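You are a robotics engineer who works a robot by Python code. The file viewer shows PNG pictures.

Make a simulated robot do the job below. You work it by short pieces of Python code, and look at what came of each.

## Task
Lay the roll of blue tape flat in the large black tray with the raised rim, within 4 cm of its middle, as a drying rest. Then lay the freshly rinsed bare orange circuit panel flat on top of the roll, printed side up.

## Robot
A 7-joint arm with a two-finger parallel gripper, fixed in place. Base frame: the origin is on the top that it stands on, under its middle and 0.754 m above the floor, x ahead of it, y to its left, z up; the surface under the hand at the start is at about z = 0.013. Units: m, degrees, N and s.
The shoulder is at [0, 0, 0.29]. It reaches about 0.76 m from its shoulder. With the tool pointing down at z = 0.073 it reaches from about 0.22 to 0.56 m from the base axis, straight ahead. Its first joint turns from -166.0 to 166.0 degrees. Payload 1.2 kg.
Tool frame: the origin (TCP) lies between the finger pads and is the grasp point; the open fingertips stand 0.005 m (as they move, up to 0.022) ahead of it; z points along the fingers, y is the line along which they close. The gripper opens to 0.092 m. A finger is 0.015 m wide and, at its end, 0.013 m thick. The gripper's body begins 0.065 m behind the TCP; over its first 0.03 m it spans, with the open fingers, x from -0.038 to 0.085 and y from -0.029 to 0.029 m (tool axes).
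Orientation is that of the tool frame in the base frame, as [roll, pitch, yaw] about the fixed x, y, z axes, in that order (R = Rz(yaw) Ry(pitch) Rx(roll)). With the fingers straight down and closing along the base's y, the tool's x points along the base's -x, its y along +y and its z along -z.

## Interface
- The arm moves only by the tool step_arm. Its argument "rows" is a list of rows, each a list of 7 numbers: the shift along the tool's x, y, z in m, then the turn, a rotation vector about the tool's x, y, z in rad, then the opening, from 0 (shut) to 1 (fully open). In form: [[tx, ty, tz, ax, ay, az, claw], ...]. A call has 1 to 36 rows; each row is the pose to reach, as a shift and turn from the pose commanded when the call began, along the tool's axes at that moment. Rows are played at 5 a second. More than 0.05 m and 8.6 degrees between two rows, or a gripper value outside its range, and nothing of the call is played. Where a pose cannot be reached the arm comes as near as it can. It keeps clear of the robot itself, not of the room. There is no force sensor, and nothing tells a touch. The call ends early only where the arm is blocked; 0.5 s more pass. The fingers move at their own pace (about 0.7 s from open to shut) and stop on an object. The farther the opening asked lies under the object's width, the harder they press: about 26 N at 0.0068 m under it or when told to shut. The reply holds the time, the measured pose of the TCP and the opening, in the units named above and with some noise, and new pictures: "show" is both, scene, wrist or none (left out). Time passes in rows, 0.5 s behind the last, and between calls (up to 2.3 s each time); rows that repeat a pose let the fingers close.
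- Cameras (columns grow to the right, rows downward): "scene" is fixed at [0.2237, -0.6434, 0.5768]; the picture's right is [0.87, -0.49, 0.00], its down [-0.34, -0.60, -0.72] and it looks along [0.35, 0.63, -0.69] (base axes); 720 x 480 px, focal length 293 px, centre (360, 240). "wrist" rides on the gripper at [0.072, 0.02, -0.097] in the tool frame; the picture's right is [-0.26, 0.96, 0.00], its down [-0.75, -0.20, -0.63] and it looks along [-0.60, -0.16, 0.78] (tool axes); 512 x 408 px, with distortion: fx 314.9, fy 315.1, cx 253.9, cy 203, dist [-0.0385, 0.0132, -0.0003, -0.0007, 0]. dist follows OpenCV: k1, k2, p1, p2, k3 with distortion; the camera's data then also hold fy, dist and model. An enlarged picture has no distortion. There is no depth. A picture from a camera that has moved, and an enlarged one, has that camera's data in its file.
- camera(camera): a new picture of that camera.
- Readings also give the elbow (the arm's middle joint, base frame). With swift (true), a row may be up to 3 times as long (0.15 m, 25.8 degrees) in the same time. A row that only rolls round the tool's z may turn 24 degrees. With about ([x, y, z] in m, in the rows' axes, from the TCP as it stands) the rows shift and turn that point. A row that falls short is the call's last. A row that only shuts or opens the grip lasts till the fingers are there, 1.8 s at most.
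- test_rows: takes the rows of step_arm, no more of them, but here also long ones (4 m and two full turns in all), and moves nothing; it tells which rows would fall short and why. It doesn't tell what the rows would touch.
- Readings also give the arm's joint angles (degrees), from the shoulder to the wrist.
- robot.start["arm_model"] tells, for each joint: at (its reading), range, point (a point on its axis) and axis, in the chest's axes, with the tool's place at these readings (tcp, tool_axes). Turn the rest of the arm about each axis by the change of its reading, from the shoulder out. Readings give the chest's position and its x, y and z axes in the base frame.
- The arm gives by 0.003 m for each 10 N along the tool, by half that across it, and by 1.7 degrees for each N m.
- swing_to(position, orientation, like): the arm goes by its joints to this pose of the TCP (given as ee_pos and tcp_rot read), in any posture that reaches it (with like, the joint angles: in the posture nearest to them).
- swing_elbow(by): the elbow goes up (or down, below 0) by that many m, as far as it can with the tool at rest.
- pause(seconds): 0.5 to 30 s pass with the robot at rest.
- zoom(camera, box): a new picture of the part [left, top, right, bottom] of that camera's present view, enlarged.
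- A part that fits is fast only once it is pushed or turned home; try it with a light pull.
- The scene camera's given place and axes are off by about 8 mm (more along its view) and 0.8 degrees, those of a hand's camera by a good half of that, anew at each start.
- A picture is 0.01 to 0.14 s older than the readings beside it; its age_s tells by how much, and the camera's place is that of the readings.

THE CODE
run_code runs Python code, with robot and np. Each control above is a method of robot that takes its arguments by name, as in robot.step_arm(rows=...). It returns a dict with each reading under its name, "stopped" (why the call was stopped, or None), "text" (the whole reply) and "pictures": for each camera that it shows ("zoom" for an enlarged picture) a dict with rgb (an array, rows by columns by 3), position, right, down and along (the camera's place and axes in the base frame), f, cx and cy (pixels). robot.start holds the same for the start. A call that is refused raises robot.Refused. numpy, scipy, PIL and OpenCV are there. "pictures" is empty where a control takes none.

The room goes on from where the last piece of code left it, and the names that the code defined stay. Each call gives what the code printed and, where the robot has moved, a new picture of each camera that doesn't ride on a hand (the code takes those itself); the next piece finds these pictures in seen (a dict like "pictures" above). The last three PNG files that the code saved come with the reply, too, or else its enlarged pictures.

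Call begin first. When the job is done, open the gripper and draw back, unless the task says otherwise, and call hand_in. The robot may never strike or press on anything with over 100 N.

Request:
begin()

```text
The code runs in /workdir/runs/start0.
time_s: 0.0
ee_pos: [0.3463, -0.1883, 0.2829]
tcp_rot: [180.0, 0.0, -180.0]
width: 0.0921
joint angles: [24.2, 21.0, -7.2, 90.4, -7.1, 68.6, -24.3]
elbow: [0.1191, -0.0584, 0.5511]
chest position: [-0.0004, 0.0003, 0.2908]
chest axes: [[1.0, -0.0002, 0.0], [0.0002, 1.0, 0.0], [0.0, 0.0, 1.0]]
at 0 s; pictures: scene
```

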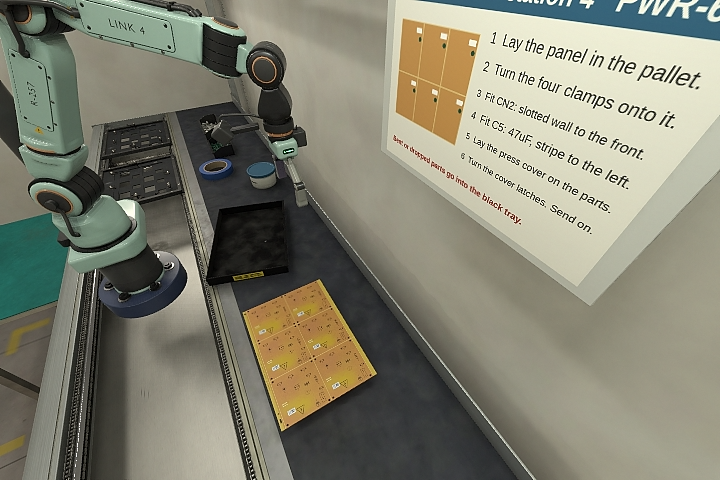

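```python
import numpy as np, json
from PIL import Image
print({k:v for k,v in robot.start.items() if k not in('pictures',)})
p=robot.start['pictures']['scene']
print({k:v for k,v in p.items() if k!='rgb'})
def save(pic,name):
    Image.fromarray(np.asarray(pic['rgb']).astype('uint8')).save(name)
r=robot.camera(camera='wrist')
print(r['text']); w=r['pictures']['wrist']; print({k:v for k,v in w.items() if k!='rgb'})
save(w,'w0.png')
z=robot.zoom(camera='scene',box=[170,90,350,210]); save(z['pictures']['zoom'],'z1.png')
z=robot.zoom(camera='scene',box=[170,260,420,440]); save(z['pictures']['zoom'],'z2.png')
```

```text
{'stopped': None, 'text': 'time_s: 0.0\nee_pos: [0.3463, -0.1883, 0.2829]\ntcp_rot: [180.0, 0.0, -180.0]\nwidth: 0.0921\njoint angles: [24.2, 21.0, -7.2, 90.4, -7.1, 68.6, -24.3]\nelbow: [0.1191, -0.0584, 0.5511]\nchest position: [-0.0004, 0.0003, 0.2908]\nchest axes: [[1.0, -0.0002, 0.0], [0.0002, 1.0, 0.0], [0.0, 0.0, 1.0]]', 'time_s': 0.0, 'ee_pos': [0.3463, -0.1883, 0.2829], 'tcp_rot': [180.0, 0.0, -180.0], 'width': 0.0921, 'joint angles': [24.2, 21.0, -7.2, 90.4, -7.1, 68.6, -24.3], 'elbow': [0.1191, -0.0584, 0.5511], 'chest position': [-0.0004, 0.0003, 0.2908], 'chest axes': [[1.0, -0.0002, 0.0], [0.0002, 1.0, 0.0], [0.0, 0.0, 1.0]], 'arm_model': {'at': [24.2, 20.97, -7.19, 90.43, -7.1, 68.59, -24.3], 'range': [[-164.0, 164.0], [-84.0, 118.0], [-147.0, 147.0], [2.0, 147.0], [-84.0, 84.0], [-115.0, 115.0], [-172.0, 172.0]], 'point': [[0.0, 0.0, -0.1], [0.0, 0.0, 0.0], [0.0284, -0.0128, 0.0813], [0.1185, -0.0574, 0.2602], [0.2993, -0.1683, 0.2099], [0.3452, -0.189, 0.1902], [0.3452, -0.189, 0.1202]], 'axis': [[0.0, 0.0, -1.0], [0.41, 0.9121, 0.0], [0.3264, -0.1467, 0.9338], [0.5134, 0.857, -0.0448], [-0.3324, 0.1504, -0.9311], [0.4117, 0.9113, 0.0003],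 [0.0002, 0.0002, -1.0]], 'slides': [False, False, False, False, False, False, False], 'tcp': [0.3452, -0.189, -0.0058], 'tool_axes': [[-1.0, 0.0003, -0.0002], [0.0003, 1.0, 0.0002], [0.0002, 0.0002, -1.0]]}}
{'position': array([ 0.2237, -0.6434,  0.5768]), 'right': array([ 0.8722, -0.4891,  0.    ]), 'down': array([-0.3375, -0.6017, -0.7239]), 'along': array([ 0.3541,  0.6314, -0.6899]), 'f': 292.9, 'cx': 360.0, 'cy': 240.0, 'age_s': 0.05}
taken
{'position': array([ 0.2732, -0.1699,  0.3805]), 'right': array([ 2.622e-01,  9.650e-01, -2.000e-04]), 'down': array([ 0.7525, -0.2044,  0.6261]), 'along': array([ 0.6041, -0.1644, -0.7798]), 'f': 314.9, 'cx': 253.9, 'cy': 203.0, 'fy': 315.1, 'dist': array([-0.0385,  0.0132, -0.0003, -0.0007,  0.    ]), 'model': 'radial', 'age_s': 0.028}
at 0 s; pictures: w0.png, z1.png, z2.png
```

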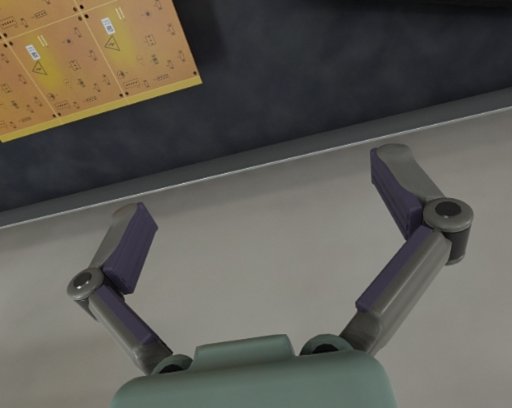

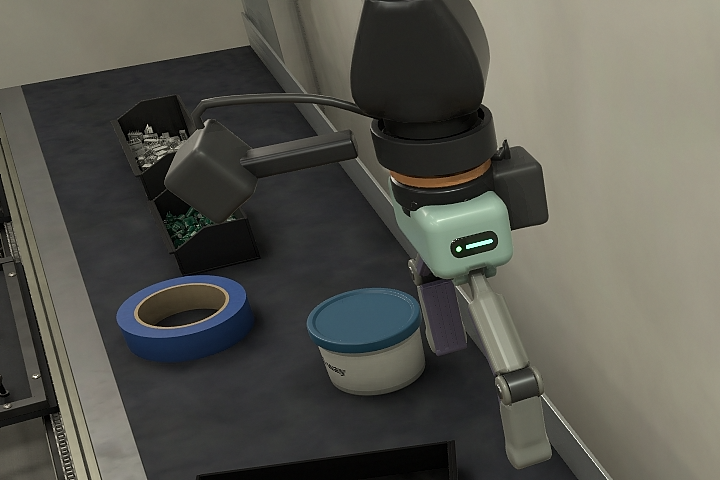

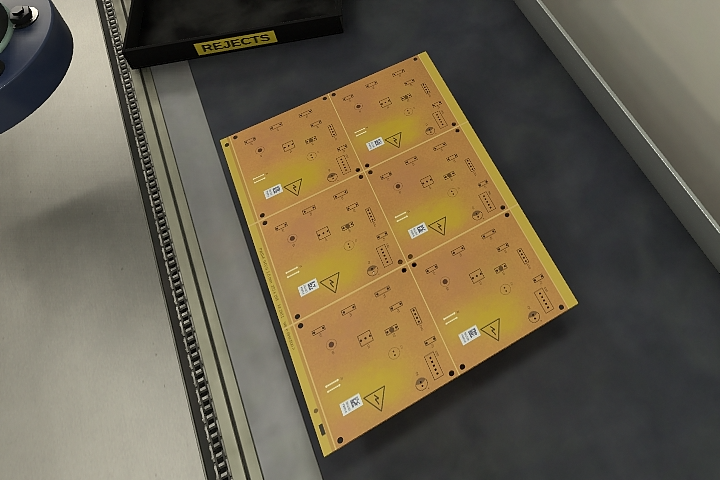

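```python
import cv2
from scipy.spatial.transform import Rotation as Rot
np.set_printoptions(precision=4,suppress=True)
def ray(pic,u,v):
    if 'dist' in pic and pic.get('dist') is not None:
        K=np.array([[pic['f'],0,pic['cx']],[0,pic.get('fy',pic['f']),pic['cy']],[0,0,1]])
        x,y=cv2.undistortPoints(np.array([[[u,v]]],float),K,np.array(pic['dist'],float))[0,0]
    else:
        x=(u-pic['cx'])/pic['f'];y=(v-pic['cy'])/pic.get('fy',pic['f'])
    d=np.array(pic['along'])+x*np.array(pic['right'])+y*np.array(pic['down'])
    return np.array(pic['position']),d/np.linalg.norm(d)
def onz(pic,u,v,z):
    o,d=ray(pic,u,v); return o+d*(z-o[2])/d[2]
def proj(pic,P):
    q=np.array(P)-pic['position']; c=np.array([q@pic['right'],q@pic['down'],q@pic['along']])
    K=np.array([[pic['f'],0,pic['cx']],[0,pic.get('fy',pic['f']),pic['cy']],[0,0,1]])
    D=np.array(pic['dist'],float) if pic.get('dist') is not None else np.zeros(5)
    return cv2.projectPoints(c.reshape(1,3),np.zeros(3),np.zeros(3),K,D)[0].ravel()
def tri(obs):
    A=np.zeros((3,3));b=np.zeros(3)
    for pic,u,v in obs:
        o,d=ray(pic,u,v);M=np.eye(3)-np.outer(d,d);A+=M;b+=M@o
    P=np.linalg.solve(A,b)
    return P,[np.round(proj(pic,P)-[u,v],1) for pic,u,v in obs]
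S=robot.start['pictures']['scene']
for n,(u,v) in dict(pTL=(246.5,308.5),pTR=(318,278),pBR=(371,374),pBL=(282.5,431),tTL=(219,208),tTR=(284,200),tBR=(288,267),tBL=(206,280),tape=(215.5,166),tub=(261,169)).items():
    print(n,onz(S,u,v,0.013),onz(S,u,v,0.04))
print(onz(w,202,83,0.013),onz(w,1,141,0.013))
z=robot.zoom(camera='scene',box=[230,260,410,440]); Z1=z['pictures']['zoom'];save(Z1,'z1.png');print({k:v for k,v in Z1.items() if k!='rgb'},Z1['rgb'].shape)
z=robot.zoom(camera='scene',box=[170,185,320,295]); Z2=z['pictures']['zoom'];save(Z2,'z2.png')
z=robot.zoom(camera='scene',box=[260,350,400,450]); Z3=z['pictures']['zoom'];save(Z3,'z3.png')
```

```text
pTL [ 0.1825 -0.1971  0.013 ] [ 0.1845 -0.2184  0.04  ]
pTR [ 0.3569 -0.1949  0.013 ] [ 0.3506 -0.2164  0.04  ]
pBR [ 0.3521 -0.4569  0.013 ] [ 0.3459 -0.4658  0.04  ]
pBL [ 0.1767 -0.4646  0.013 ] [ 0.179  -0.4732  0.04  ]
tTL [0.197  0.2174 0.013 ] [0.1983 0.1762 0.04  ]
tTR [0.3896 0.1583 0.013 ] [0.3816 0.1199 0.04  ]
tBR [ 0.3046 -0.1247  0.013 ] [ 0.3007 -0.1495  0.04  ]
tBL [ 0.1161 -0.067   0.013 ] [ 0.1212 -0.0946  0.04  ]
tape [0.2338 0.4961 0.013 ] [0.2333 0.4415 0.04  ]
tub [0.3784 0.3896 0.013 ] [0.3709 0.3402 0.04  ]
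[ 0.3714 -0.2586  0.013 ] [ 0.3701 -0.5407  0.013 ]
{'position': array([ 0.2237, -0.6434,  0.5768]), 'right': array([ 0.8722, -0.4891,  0.    ]), 'down': array([-0.3375, -0.6017, -0.7239]), 'along': array([ 0.3541,  0.6314, -0.6899]), 'f': 781.1, 'cx': 466.7, 'cy': -53.3, 'age_s': 0.05} (480, 720, 3)
at 0 s; pictures: z1.png, z2.png, z3.png
```

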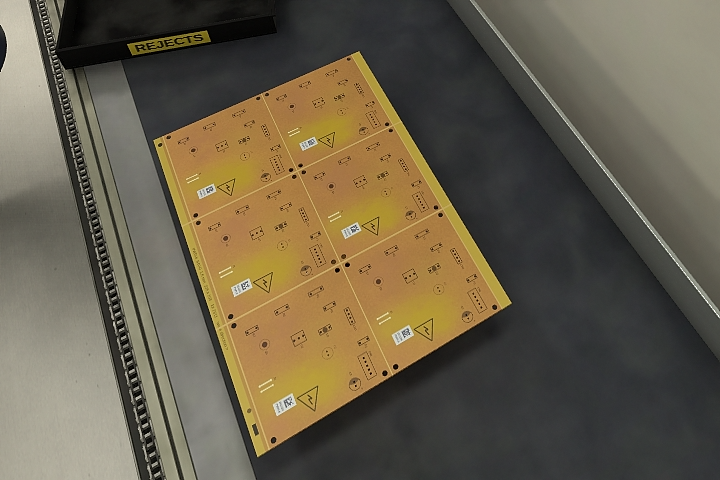

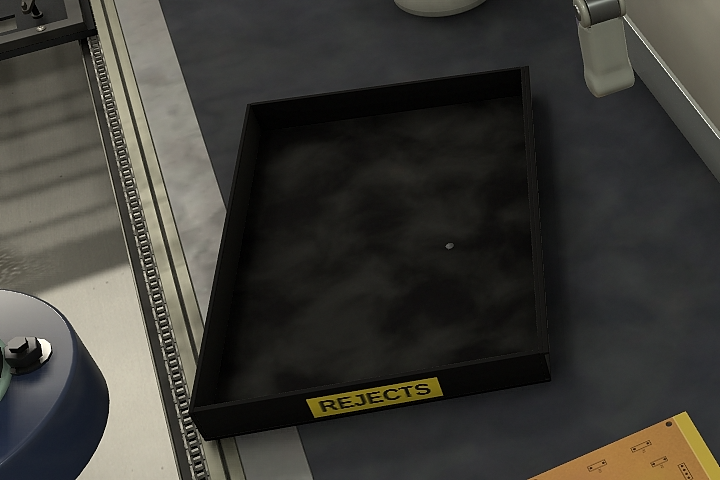

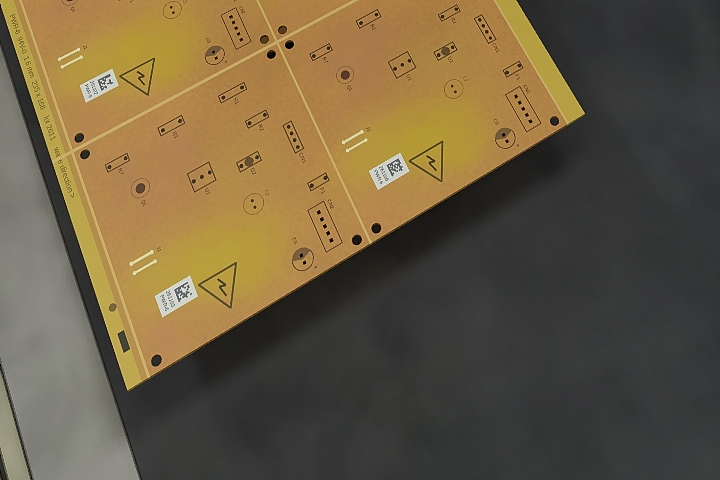

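```python
def RM(rpy): return Rot.from_euler('xyz',rpy,degrees=True).as_matrix()
def RPY(R): return Rot.from_matrix(R).as_euler('xyz',degrees=True)
class St: pass
st=St(); st.p=np.array(robot.start['ee_pos']); st.R=RM(robot.start['tcp_rot']); st.g=1.0; st.last=robot.start
def Rdown(yaw): # yaw=0: start orientation (camera on the -x side)
    return Rot.from_euler('z',yaw,degrees=True).as_matrix()@RM([180,0,180])
def mkrows(wps,step=0.03,ang=6.0,p0=None,R0=None,g0=None):
    p0=st.p if p0 is None else p0; R0=st.R if R0 is None else R0; g=st.g if g0 is None else g0
    out=[];pa,Ra=p0,R0
    for (p,R,gg) in wps:
        p=pa if p is None else np.array(p,float); R=Ra if R is None else R; gg=g if gg is None else gg
        rv=Rot.from_matrix(Ra.T@R).as_rotvec()
        n=max(1,int(np.ceil(np.linalg.norm(p-pa)/step-1e-9)),int(np.ceil(np.degrees(np.linalg.norm(rv))/ang-1e-9)))
        for i in range(1,n+1):
            out.append((pa+(p-pa)*i/n,Ra@Rot.from_rotvec(rv*i/n).as_matrix(),g+(gg-g)*i/n))
        pa,Ra,g=p,R,gg
    return out
def rel(poses,p0,R0):
    return [[*map(float,R0.T@(p-p0)),*map(float,Rot.from_matrix(R0.T@R).as_rotvec()),float(np.clip(g,0,1))] for p,R,g in poses]
def report(r):
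    print('pos',r['ee_pos'],'rot',r['tcp_rot'],'w',r['width'],'J',r['joint angles'],'elbow',r['elbow'],'stopped',r['stopped'])
    Rm=RM(r['tcp_rot'])
    print('   err mm',np.round((np.array(r['ee_pos'])-st.p)*1000,1),'deg',np.round(np.degrees(Rot.from_matrix(Rm@st.R.T).as_rotvec()),2))
def play(poses,show='none',quiet=False):
    r=None
    for k in range(0,len(poses),36):
        ch=poses[k:k+36]
        r=robot.step_arm(rows=rel(ch,st.p,st.R),show=show if k+36>=len(poses) else 'none')
        st.p,st.R,st.g=ch[-1]; st.last=r
        if r['stopped']:
            print('STOPPED',r['text']); report(r)
            st.p=np.array(r['ee_pos']);st.R=RM(r['tcp_rot']); raise RuntimeError('stopped')
    if not quiet: report(r)
    return r
def go(p=None,R=None,g=None,step=0.03,ang=6.0,show='none'):
    return play(mkrows([(p,R,g)],step,ang),show)
def test(wps):
    poses=mkrows(wps,step=0.1,ang=25)
    r=robot.test_rows(rows=rel(poses,st.p,st.R)); print(r['text']); return r
def wpic(name=None):
    p=robot.camera(camera='wrist')['pictures']['wrist']
    if name: save(p,name)
    return p
def zoom(cam,box,name=None):
    p=robot.zoom(camera=cam,box=box)['pictures']['zoom']
    if name: save(p,name)
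    return p
test([([0.14,-0.30,0.25],Rdown(0),1)])
r=go([0.14,-0.30,0.25],Rdown(0))
W1=wpic('w1.png')
```

```text
every row is in reach
pos [0.1386, -0.302, 0.252] rot [180.0, 0.1, -180.0] w 0.0921 J [41.7, 13.1, -29.5, 110.7, -12.1, 57.2, -60.3] elbow [0.0568, -0.0739, 0.5685] stopped None
   err mm [-1.4 -2.   2. ] deg [ 0.  -0.1  0. ]
at 2 s; pictures: scene, w1.png
```

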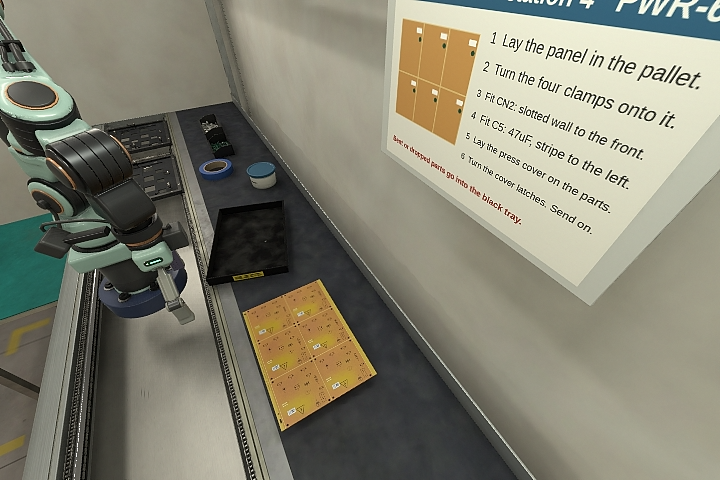

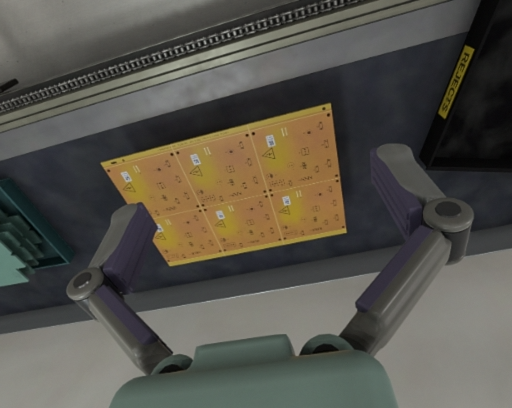

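```python
ZW=zoom('wrist',[80,70,380,300],'zw.png')
print({k:v for k,v in ZW.items() if k!='rgb'},ZW['rgb'].shape)
sc=dict(TL=(154,139.5),TR=(359,51.5),BR=(511.5,303.5),BL=(258,456.5))
wc=dict(TL=(331,102.5),TR=(346.5,232.5),BR=(169.5,265.5),BL=(101,162.5))
for k in sc:
    print(k,tri([(Z1,*sc[k]),(W1,*wc[k])]))
print(tri([(w,202,83),(W1,*wc['TR'])]),tri([(w,202,83),(Z1,*sc['TR'])]))
zoom('scene',[250,355,290,420],'zt.png');
```

```text
{'position': array([ 0.0663, -0.2834,  0.3468]), 'right': array([0.2618, 0.9652, 0.0003]), 'down': array([ 0.7528, -0.2044,  0.6257]), 'along': array([ 0.6039, -0.1636, -0.7801]), 'f': 530.1, 'cx': 296.9, 'cy': 235.6, 'age_s': 0.051} (410, 512, 3)
TL (array([ 0.1812, -0.2472,  0.0745]), [array([ 2.7, -5.3]), array([-3.5, -3.2])])
TR (array([ 0.3455, -0.247 ,  0.076 ]), [array([ 0.5, -3.4]), array([-1.9, -1.6])])
BR (array([ 0.3497, -0.4789,  0.0718]), [array([ 1.5, -4.6]), array([-1.7, -1.4])])
BL (array([ 0.184 , -0.4806,  0.0704]), [array([ 5., -7.]), array([-3.4, -2.6])])
(array([ 0.3561, -0.2445,  0.0693]), [array([ 0.4, -0.4]), array([-0.3,  0.3])]) (array([ 0.3505, -0.2445,  0.0704]), [array([-1.9, -5.7]), array([ 5.6, -3.6])])
at 2 s; pictures: zw.png, zt.png
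```

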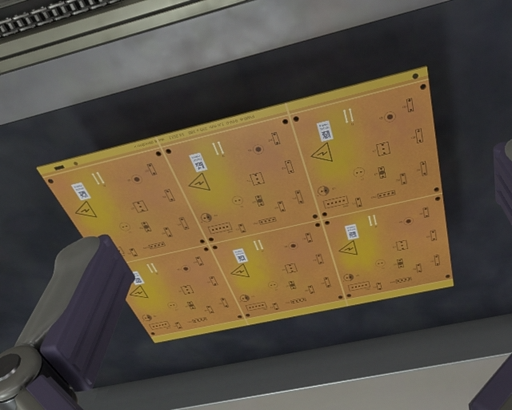

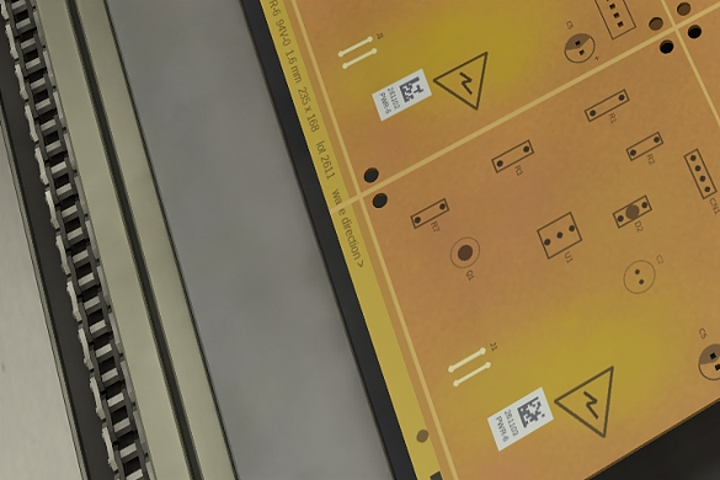

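```python
test([([0.22,-0.2,0.27],Rdown(0),1),([0.25,0.0,0.27],Rdown(0),1)])
go([0.22,-0.2,0.27],Rdown(0))
go([0.24,0.0,0.29],Rdown(0)@Rot.from_euler('y',20,degrees=True).as_matrix())
print(st.R)
W2=wpic('w2.png');print({k:v for k,v in W2.items() if k!='rgb'})
```

```text
every row is in reach
pos [0.2181, -0.2009, 0.2719] rot [180.0, 0.0, -180.0] w 0.0921 J [25.8, 3.8, -18.0, 116.7, -2.2, 59.7, -41.8] elbow [0.0396, -0.0297, 0.5792] stopped None
   err mm [-1.9 -0.9  1.9] deg [0. 0. 0.]
pos [0.2397, -0.0004, 0.2909] rot [-180.0, -20.0, 179.9] w 0.0921 J [4.1, 4.8, 4.7, 113.3, 1.9, 81.8, -1.1] elbow [0.0577, -0.0018, 0.5747] stopped None
   err mm [-0.3 -0.4  0.9] deg [-0.   0.  -0.1]
[[-0.9397  0.     -0.342 ]
 [ 0.      1.      0.    ]
 [ 0.342   0.     -0.9397]]
{'position': array([0.206 , 0.0199, 0.4066]), 'right': array([ 0.2469,  0.9648, -0.0907]), 'down': array([ 0.9206, -0.2044,  0.3328]), 'along': array([ 0.3025, -0.1657, -0.9387]), 'f': 314.9, 'cx': 253.9, 'cy': 203.0, 'fy': 315.1, 'dist': array([-0.0385,  0.0132, -0.0003, -0.0007,  0.    ]), 'model': 'radial', 'age_s': 0.027}
at 6 s; pictures: scene, w2.png
```

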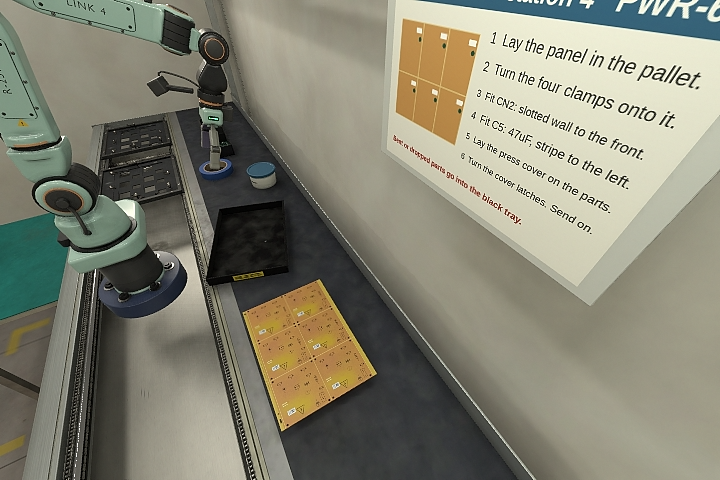

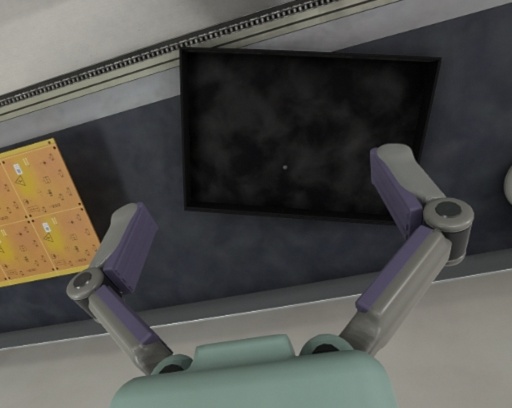

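```python
def Ry(a): return Rot.from_euler('y',a,degrees=True).as_matrix()
def Rx(a): return Rot.from_euler('x',a,degrees=True).as_matrix()
def Rz(a): return Rot.from_euler('z',a,degrees=True).as_matrix()
def bright(pic,name,gamma=0.5,scale=2):
    im=np.asarray(pic['rgb']).astype(float)/255
    im=(im**gamma*255).astype('uint8')
    im=cv2.resize(im,None,fx=scale,fy=scale,interpolation=cv2.INTER_CUBIC)
    Image.fromarray(im).save(name)
bright(W2,'w2b.png')
go([0.27,0.12,0.29],Rdown(0)@Ry(20))
W3=wpic();bright(W3,'w3b.png')
go([0.24,0.36,0.25],Rdown(0)@Ry(15))
W4=wpic();bright(W4,'w4b.png',0.7)
```

```text
pos [0.2707, 0.1185, 0.2916] rot [-180.0, -20.0, 179.9] w 0.0921 J [0.9, 15.5, 22.6, 101.0, -10.8, 83.1, 32.5] elbow [0.1068, 0.011, 0.561] stopped None
   err mm [ 0.7 -1.5  1.6] deg [-0.   0.  -0.1]
pos [0.2389, 0.3584, 0.2513] rot [179.8, -15.1, -180.0] w 0.0921 J [-37.8, 38.4, 24.0, 73.1, 9.3, 79.0, 49.1] elbow [0.1503, 0.132, 0.5001] stopped None
   err mm [-1.1 -1.6  1.3] deg [ 0.19  0.1  -0.05]
at 10 s; pictures: scene, w2b.png, w3b.png, w4b.png
```

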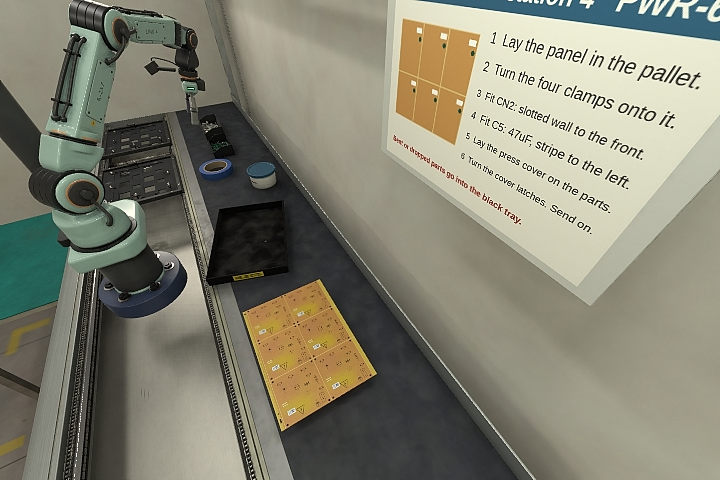

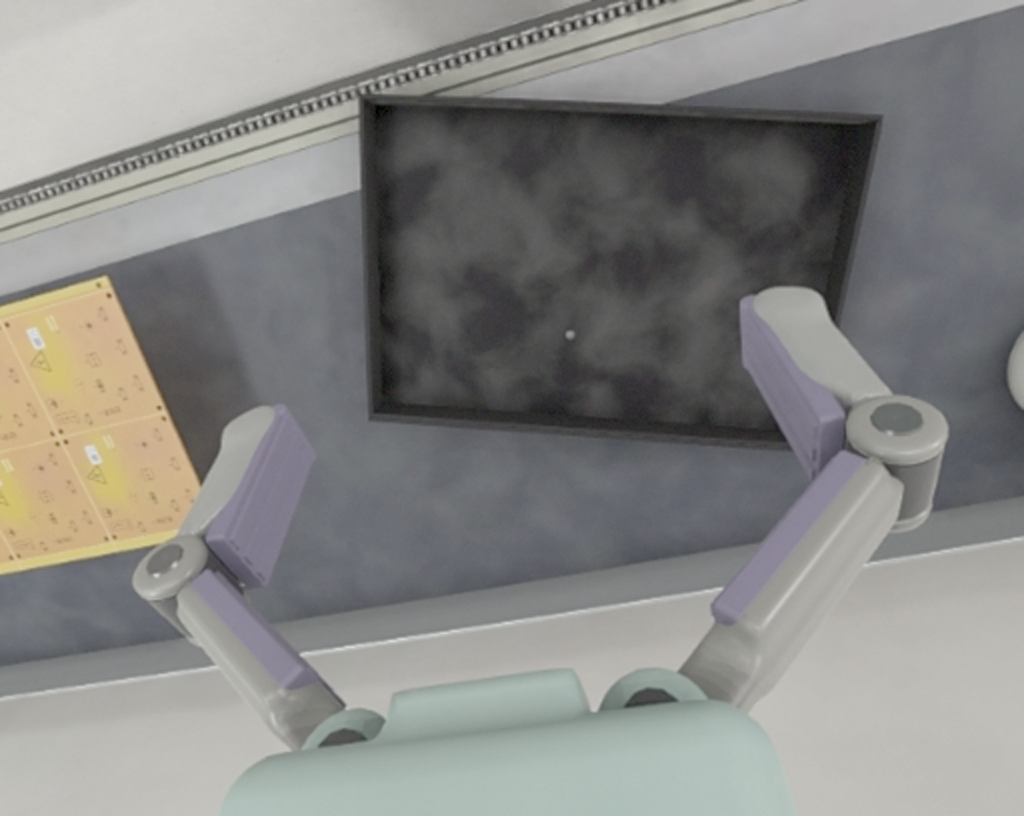

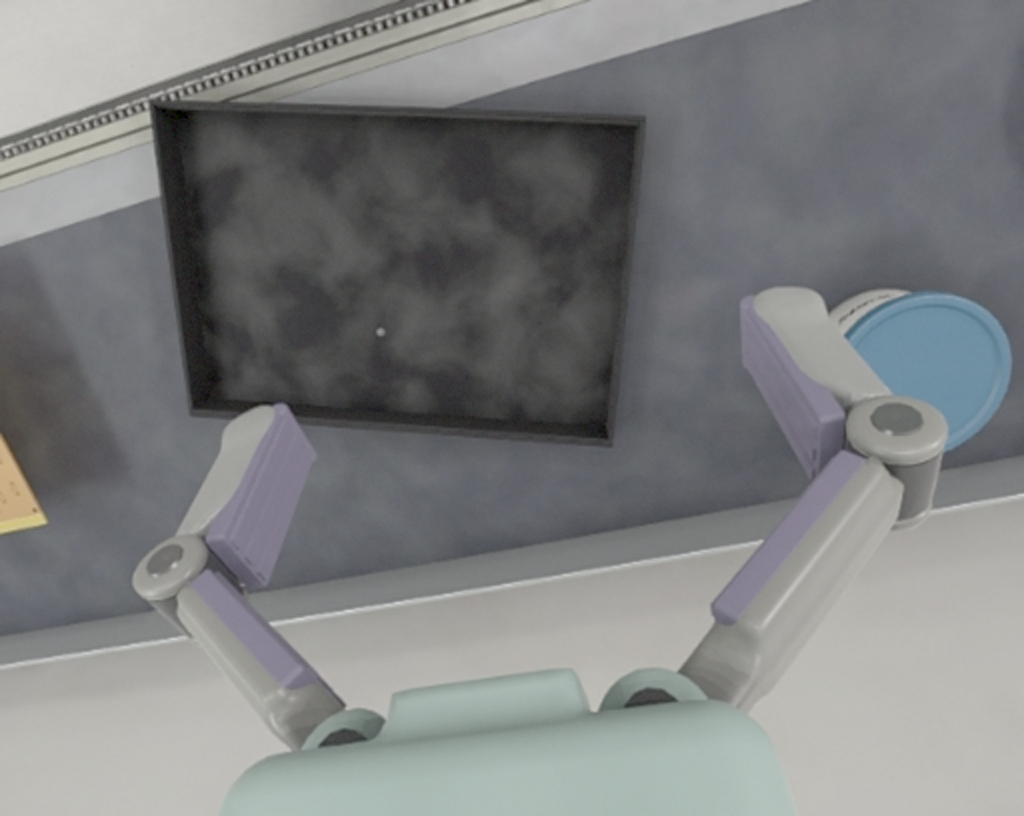

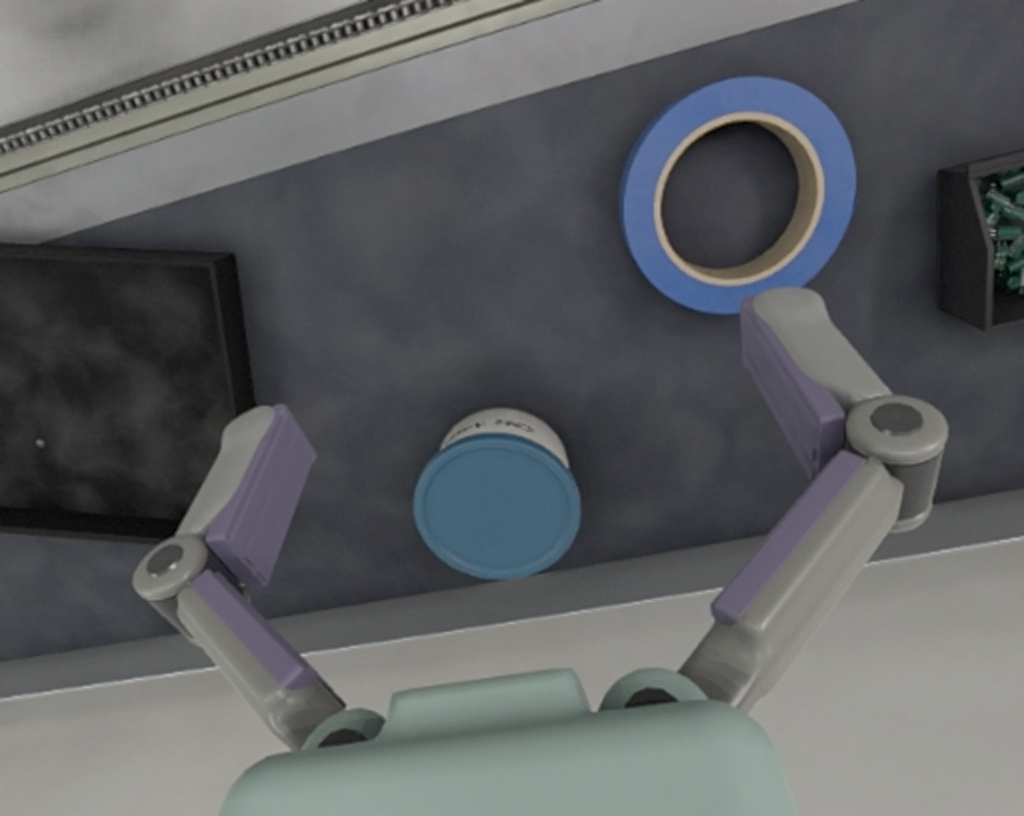

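```python
h=lambda u,v:((u+0.5)/2-0.5,(v+0.5)/2-0.5)
OBS={
'tA':[(W2,*h(360,95)),(W3,*h(149,100)),(Z2,190,408)],
'tB':[(W2,*h(882,116)),(W3,*h(646,117)),(W4,*h(234,254)),(Z2,247,103)],
'tC':[(W3,*h(612,445)),(Z2,528,66.5)],
'tD':[(W2,*h(369,420)),(W3,*h(191,415)),(Z2,549,352)],
'speck':[(W2,*h(570,335)),(W3,*h(380.5,332)),(W4,*h(40,443)),(W1,-1,-1),(Z2,449.5,245.5)],
'pTL':[(W1,*wc['TL']),(W2,*h(107,276)),(Z1,*sc['TL'])],
'pTR':[(W1,*wc['TR']),(w,202,83),(W3,*h(47,523)),(Z1,*sc['TR'])],
'pBR':[(W1,*wc['BR']),(Z1,*sc['BR'])],
'pBL':[(W1,*wc['BL']),(Z1,*sc['BL'])],
}
OBS['speck'].pop(3)
for k,o in OBS.items():
    print(k,tri(o))
    if len(o)>2: print('    wrist only',tri(o[:-1]))
go([0.22,0.46,0.20],Rdown(0)@Ry(15))
W5=wpic();bright(W5,'w5b.png',0.7)
ZT=zoom('scene',[190,150,250,190],'zt.png')
```

```text
tA (array([ 0.1273, -0.0831,  0.0324]), [array([-2.7, -3.5]), array([ 0.3, -2.6]), array([13.3, -3.4])])
    wrist only (array([ 0.1333, -0.0782,  0.0433]), [array([-0. , -0.4]), array([0.1, 0.4])])
tB (array([0.2084, 0.1897, 0.0264]), [array([-0.5, -4. ]), array([ 3.1, -4.1]), array([-4.2, -2.3]), array([17.3, -1.6])])
    wrist only (array([0.212 , 0.1894, 0.0219]), [array([-2.4,  0. ]), array([ 3. , -0.1]), array([-1.2,  0.2])])
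tC (array([0.3871, 0.1289, 0.0361]), [array([-1.4, -4.5]), array([ 6.6, -5.2])])
tD (array([ 0.3111, -0.1378,  0.0338]), [array([-1.5, -2.9]), array([-0.3, -2.4]), array([11.2, -7.3])])
    wrist only (array([ 0.3133, -0.1344,  0.04  ]), [array([ 0. , -0.2]), array([0. , 0.2])])
speck (array([ 0.2912, -0.0004,  0.0132]), [array([-1.5, -2.4]), array([-0.1, -2. ]), array([-1.1, -2.6]), array([13.3, -8.1])])
    wrist only (array([0.2941, 0.0004, 0.015 ]), [array([-0.4, -0.1]), array([0.7, 0.3]), array([-0.5, -0.2])])
pTL (array([ 0.1841, -0.2453,  0.0699]), [array([-1.9, -2.5]), array([-2.1, -3.3]), array([ 7.7, -5.5])])
    wrist only (array([ 0.1876, -0.2442,  0.0697]), [array([-0.2,  0.8]), array([ 0.2, -0.6])])
pTR (array([ 0.3522, -0.2444,  0.0714]), [array([-0.1, -0.7]), array([-1.3, -3.6]), array([-1. , -2.1]), array([ 7.3, -5.2])])
    wrist only (array([ 0.3555, -0.2446,  0.0707]), [array([-0.2,  0.7]), array([-0.1, -0.6]), array([ 0.5, -0.3])])
pBR (array([ 0.3497, -0.4789,  0.0718]), [array([-1.7, -1.4]), array([ 1.5, -4.6])])
pBL (array([ 0.184 , -0.4806,  0.0704]), [array([-3.4, -2.6]), array([ 5., -7.])])
pos [0.2207, 0.4595, 0.2009] rot [179.8, -15.1, -179.9] w 0.0921 J [-54.4, 59.0, 17.1, 43.3, 11.6, 85.5, 52.7] elbow [0.1489, 0.2203, 0.4161] stopped None
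   err mm [ 0.7 -0.5  0.9] deg [0.19 0.1  0.05]
at 11 s; pictures: scene, w5b.png, zt.png
```

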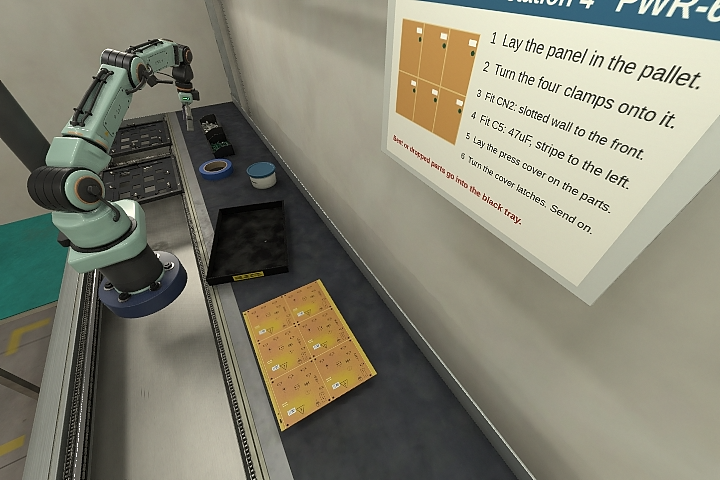

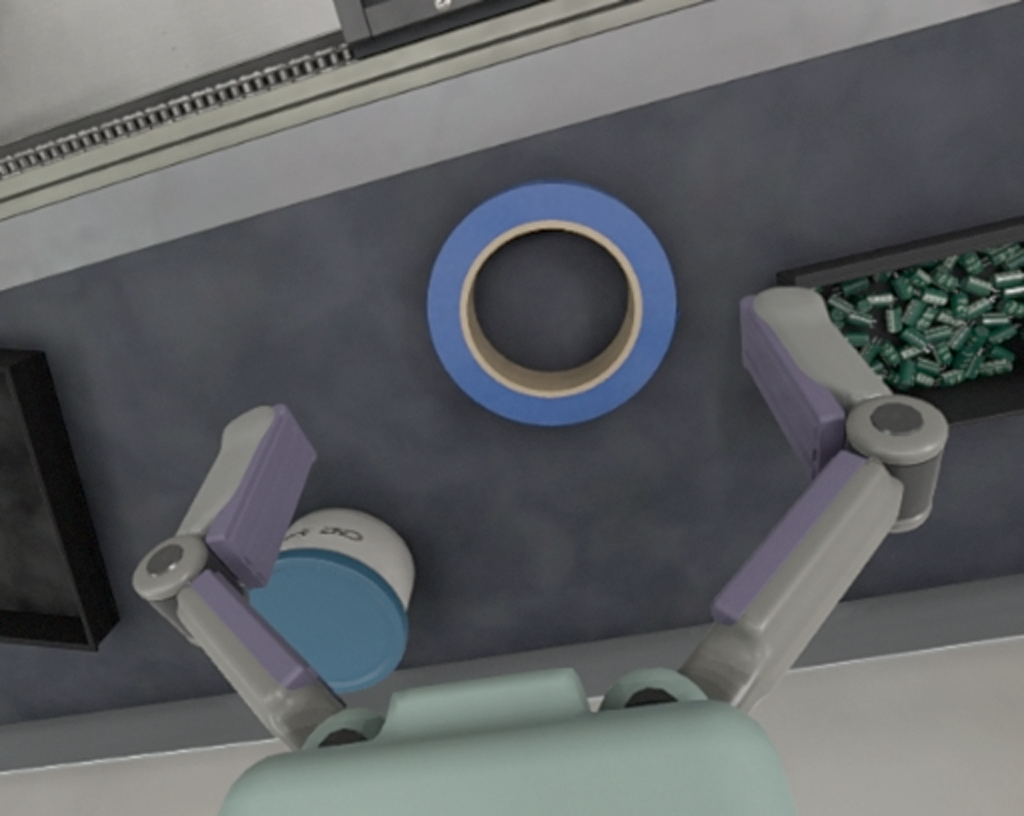

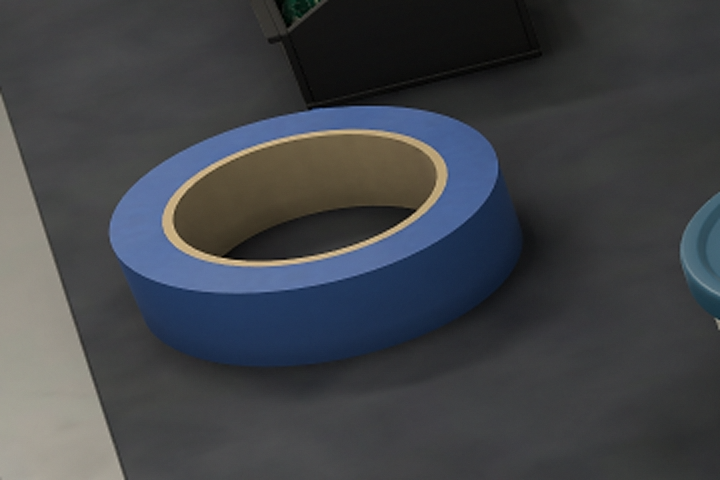

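```python
test([([0.2,0.40,0.20],Rdown(75)@Ry(5),1)])
go([0.2,0.40,0.20],Rdown(75)@Ry(5))
W6=wpic();bright(W6,'w6b.png',0.7)
go([0.25,0.05,0.27],Rdown(75)@Ry(15))
W7=wpic();bright(W7,'w7b.png',0.5)
go([0.25,0.05,0.27],Rdown(-80)@Ry(15),ang=8)
W8=wpic();bright(W8,'w8b.png',0.5)
```

```text
every row is in reach
pos [0.1994, 0.3989, 0.2017] rot [180.0, -4.9, -104.8] w 0.0921 J [-69.4, 40.4, -12.1, 76.8, -17.1, 67.1, 0.3] elbow [0.0788, 0.1963, 0.4932] stopped None
   err mm [-0.6 -1.1  1.7] deg [ 0.1  -0.03  0.2 ]
pos [0.2473, 0.0481, 0.2727] rot [-180.0, -14.9, -105.0] w 0.0921 J [-78.6, 2.4, -55.0, 121.2, 23.4, 64.9, -72.2] elbow [0.0297, 0.028, 0.5773] stopped None
   err mm [-2.7 -1.9  2.7] deg [ 0.1  -0.03  0.  ]
pos [0.2503, 0.0491, 0.2718] rot [-179.9, -14.9, 100.0] w 0.0921 J [-33.6, -2.4, -37.9, 125.3, -25.2, 58.0, 97.1] elbow [0.0193, -0.0071, 0.5792] stopped None
   err mm [ 0.3 -0.9  1.8] deg [-0.12  0.08  0.03]
at 22 s; pictures: scene, w6b.png, w7b.png, w8b.png
```

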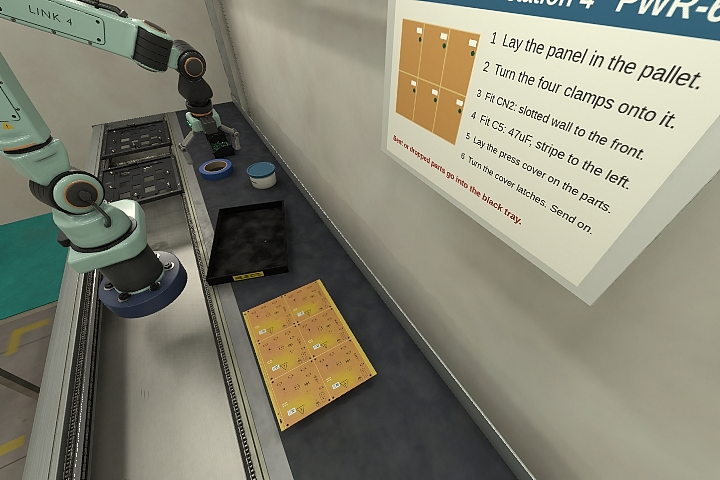

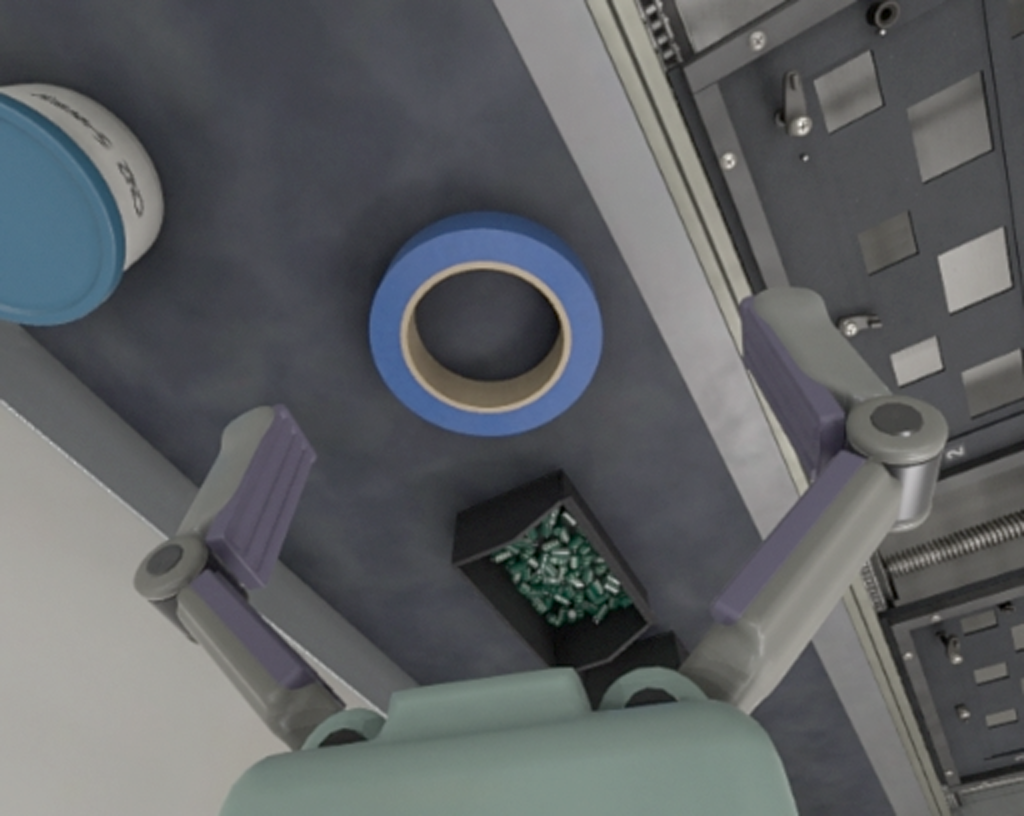

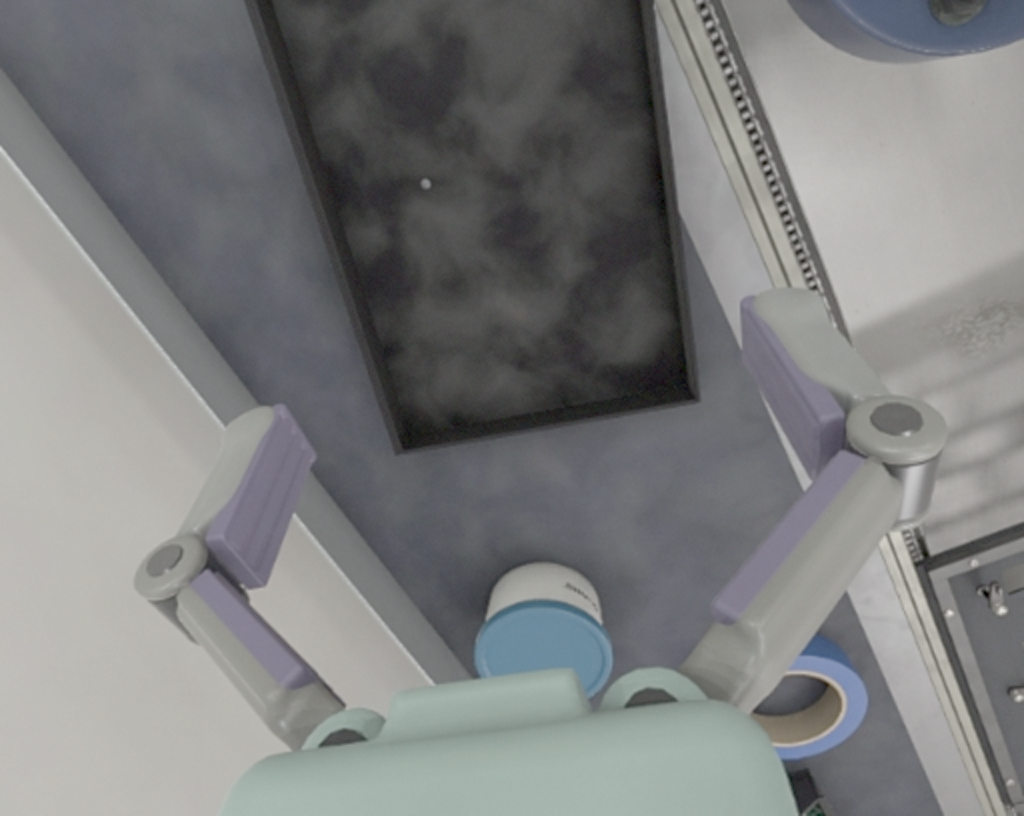

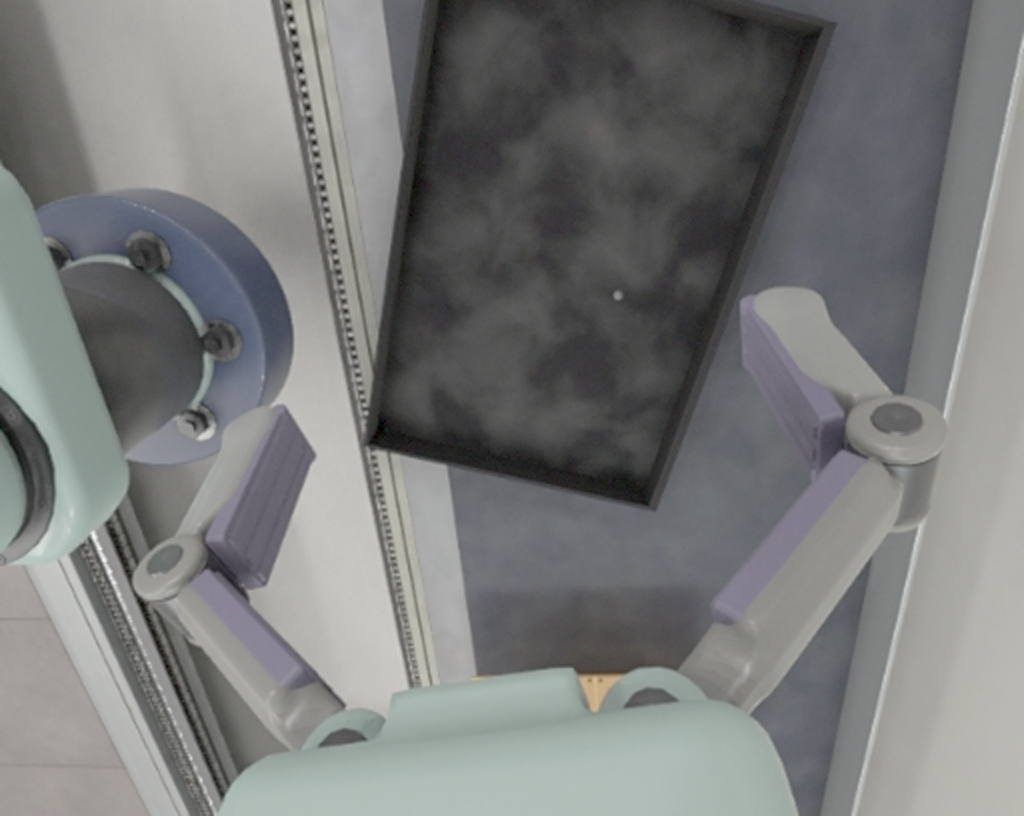

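```python
from scipy.optimize import least_squares
OBS['tB']+=[(W7,*h(700,401))]; OBS['tC']+=[(W7,*h(396,454)),(W8,*h(836,23)),(W5,*h(96,651))]
OBS['tA']+=[(W8,*h(366,445))]; OBS['tD']+=[(W8,*h(656,510))]
OBS['speck']+=[(W7,*h(426,184)),(W8,*h(618,295.5))]
OBS['tB'].pop(2)
OBS['tD_b']=[(Z2,551,380)]
OBS.pop('tD_b')
def isscene(p): return np.linalg.norm(np.array(p['position'])-S['position'])<1e-3
CAL=dict(w=np.zeros(6),s=np.zeros(6))
def corr(p,cal=None):
    cal=CAL if cal is None else cal
    x=cal['s'] if isscene(p) else cal['w']
    M=np.c_[p['right'],p['down'],p['along']]
    U,_,Vt=np.linalg.svd(M);M=U@Vt
    M2=M@Rot.from_rotvec(x[3:]).as_matrix()
    q=dict(p);q['position']=p['position']+M@x[:3];q['right'],q['down'],q['along']=M2.T
    return q
def ringpts(pic,c,rmin,rmax,n=48,ok=lambda a:True):
    # outer edge of beige core (beige -> blue), found along rays from c
    im=np.asarray(pic['rgb']).astype(np.float32); f=im[...,2]-im[...,0]
    f=cv2.GaussianBlur(f,(0,0),0.6); out=[]
    for a in np.linspace(0,2*np.pi,n,endpoint=False):
        if not ok(a): continue
        rs=np.arange(rmin,rmax,0.1); us=c[0]+rs*np.cos(a); vs=c[1]+rs*np.sin(a)
        s=cv2.remap(f,us.astype('f4')[None],vs.astype('f4')[None],cv2.INTER_LINEAR)[0]
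        d=s[10:]-s[:-10]; i=np.argmax(d)+5
        out.append((us[i],vs[i]))
    return np.array(out)
RINGS=[(W4,ringpts(W4,h(739,198),30,52)),(W5,ringpts(W5,h(552,309),32,54)),(W6,ringpts(W6,h(486,337),28,50)),(ZT,ringpts(ZT,(305,198),50,160))]
keys=list(OBS)
def res(x):
    cal=dict(w=x[:6],s=x[6:12]);P=x[12:12+3*len(keys)].reshape(-1,3);c=x[-4:];out=[]
    for k,Pk in zip(keys,P):
        for pic,u,v in OBS[k]:
            out+=list((proj(corr(pic,cal),Pk)-[u,v])/(0.6*max(1,pic['f']/600)))
    for pic,pts in RINGS:
        pc=corr(pic,cal)
        for u,v in pts[::3]:
            Q=onz(pc,u,v,c[2]); out.append((np.linalg.norm(Q[:2]-c[:2])-c[3])/0.0015)
    d=dict(zip(keys,P))
    for a,b,L in[('pTL','pTR',.168),('pBL','pBR',.168),('pTL','pBL',.235),('pTR','pBR',.235)]:
        out.append((np.linalg.norm(d[a]-d[b])-L)/0.0005)
    for k in['tB','tC','tD']: out.append((d[k][2]-d['tA'][2])/0.0005)
    out+=list(x[:3]/0.003)+list(x[3:6]/np.radians(0.35))+list(x[6:9]/0.007)+list(x[9:12]/np.radians(0.6))
    return np.array(out)
x0=np.r_[np.zeros(12),np.concatenate([tri(OBS[k])[0] for k in keys]),0.235,0.44,0.04,0.04]
sol=least_squares(res,x0,loss='soft_l1',x_scale=0.01)
x=sol.x;CAL=dict(w=x[:6],s=x[6:12])
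print('wrist',x[:3],np.degrees(x[3:6]),'scene',x[6:9],np.degrees(x[9:12]),'rms',np.sqrt(np.mean(sol.fun**2)))
PT=dict(zip(keys,x[12:-4].reshape(-1,3)))
for k in keys: print(k,PT[k],[np.round(proj(corr(p),PT[k])-[u,v],1) for p,u,v in OBS[k]])
print('ring',x[-4:]); ring=x[-4:]
zt=corr(ZT)
for u,v in[(110,233),(498,165),(240,293),(370,106)]: 
    Q=onz(zt,u,v,ring[2]);print('outer r',np.linalg.norm(Q[:2]-ring[:2]))
for u,v in[(174,222),(436,175)]: 
    Q=onz(zt,u,v,ring[2]);print('inner r',np.linalg.norm(Q[:2]-ring[:2]))
for z in [0.009,0.011,0.013,0.015,0.017]:
    print(z,[round(float(np.linalg.norm(onz(zt,u,v,z)[:2]-ring[:2])),4) for u,v in[(270,367),(400,345),(370,206)]])
z2=corr(Z2)
for z in [0.009,0.011,0.013,0.015]:
    print(z,onz(z2,551,380,z)-PT['tD'],onz(z2,204,441,z)-PT['tA'])
```

```text
wrist [-0.0002 -0.0017 -0.0024] [-0.3161  0.1471  0.2726] scene [ 0.001  -0.0041  0.0009] [0.1513 0.5748 0.4158] rms 0.5712309209258888
tA [ 0.1315 -0.0796  0.0369] [array([-1. , -0.3]), array([1.1, 0.8]), array([-0.6,  0.8]), array([ 0.1, -0.5])]
tB [0.2124 0.1862 0.0369] [array([-1.4, -0.3]), array([ 0.2, -0.1]), array([0.7, 0. ]), array([0., 1.])]
tC [0.3952 0.1305 0.0366] [array([0.3, 0.4]), array([-0.1,  0.6]), array([0.1, 0.8]), array([-0. ,  0.1]), array([-0.7, -0.1])]
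tD [ 0.3141 -0.1367  0.0367] [array([-1. , -0.3]), array([0.2, 0.6]), array([-0.3, -0.8]), array([ 0. , -0.1])]
speck [0.2936 0.0009 0.0151] [array([-1.2, -0.8]), array([ 0.4, -0. ]), array([-0.1,  0.1]), array([-0.5, -0.1]), array([-0.4,  0.1]), array([ 0.3, -0.2])]
pTL [ 0.1866 -0.2426  0.0711] [array([-0. ,  0.4]), array([-0.1, -0.6]), array([0. , 0.4])]
pTR [ 0.3545 -0.2432  0.0728] [array([0.1, 0.2]), array([-0.4, -0.3]), array([0.4, 0.1]), array([ 0.4, -0.2])]
pBR [ 0.3541 -0.4783  0.0718] [array([0.3, 0.1]), array([0.1, 0.1])]
pBL [ 0.1863 -0.4779  0.0709] [array([-0. , -0.3]), array([-0.1, -0.3])]
ring [0.2507 0.4593 0.0357 0.0413]
outer r 0.05567372025846614
outer r 0.055849476236080046
outer r 0.056713544555116034
outer r 0.05612079673391765
inner r 0.03774394408052279
inner r 0.03764216378536675
0.009 [0.0543, 0.0541, 0.0409]
0.011 [0.0575, 0.0577, 0.0372]
0.013 [0.0607, 0.0614, 0.0337]
0.015 [0.064, 0.065, 0.0303]
0.017 [0.0674, 0.0686, 0.027]
0.009 [-0.0021  0.0038 -0.0277] [-0.0017  0.0007 -0.0279]
0.011 [-0.0024  0.002  -0.0257] [-0.0014 -0.0013 -0.0259]
0.013 [-0.0027  0.0002 -0.0237] [-0.001  -0.0032 -0.0239]
0.015 [-0.003  -0.0015 -0.0217] [-0.0007 -0.0052 -0.0219]
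at 22 s; pictures: none, as the robot has not moved
```

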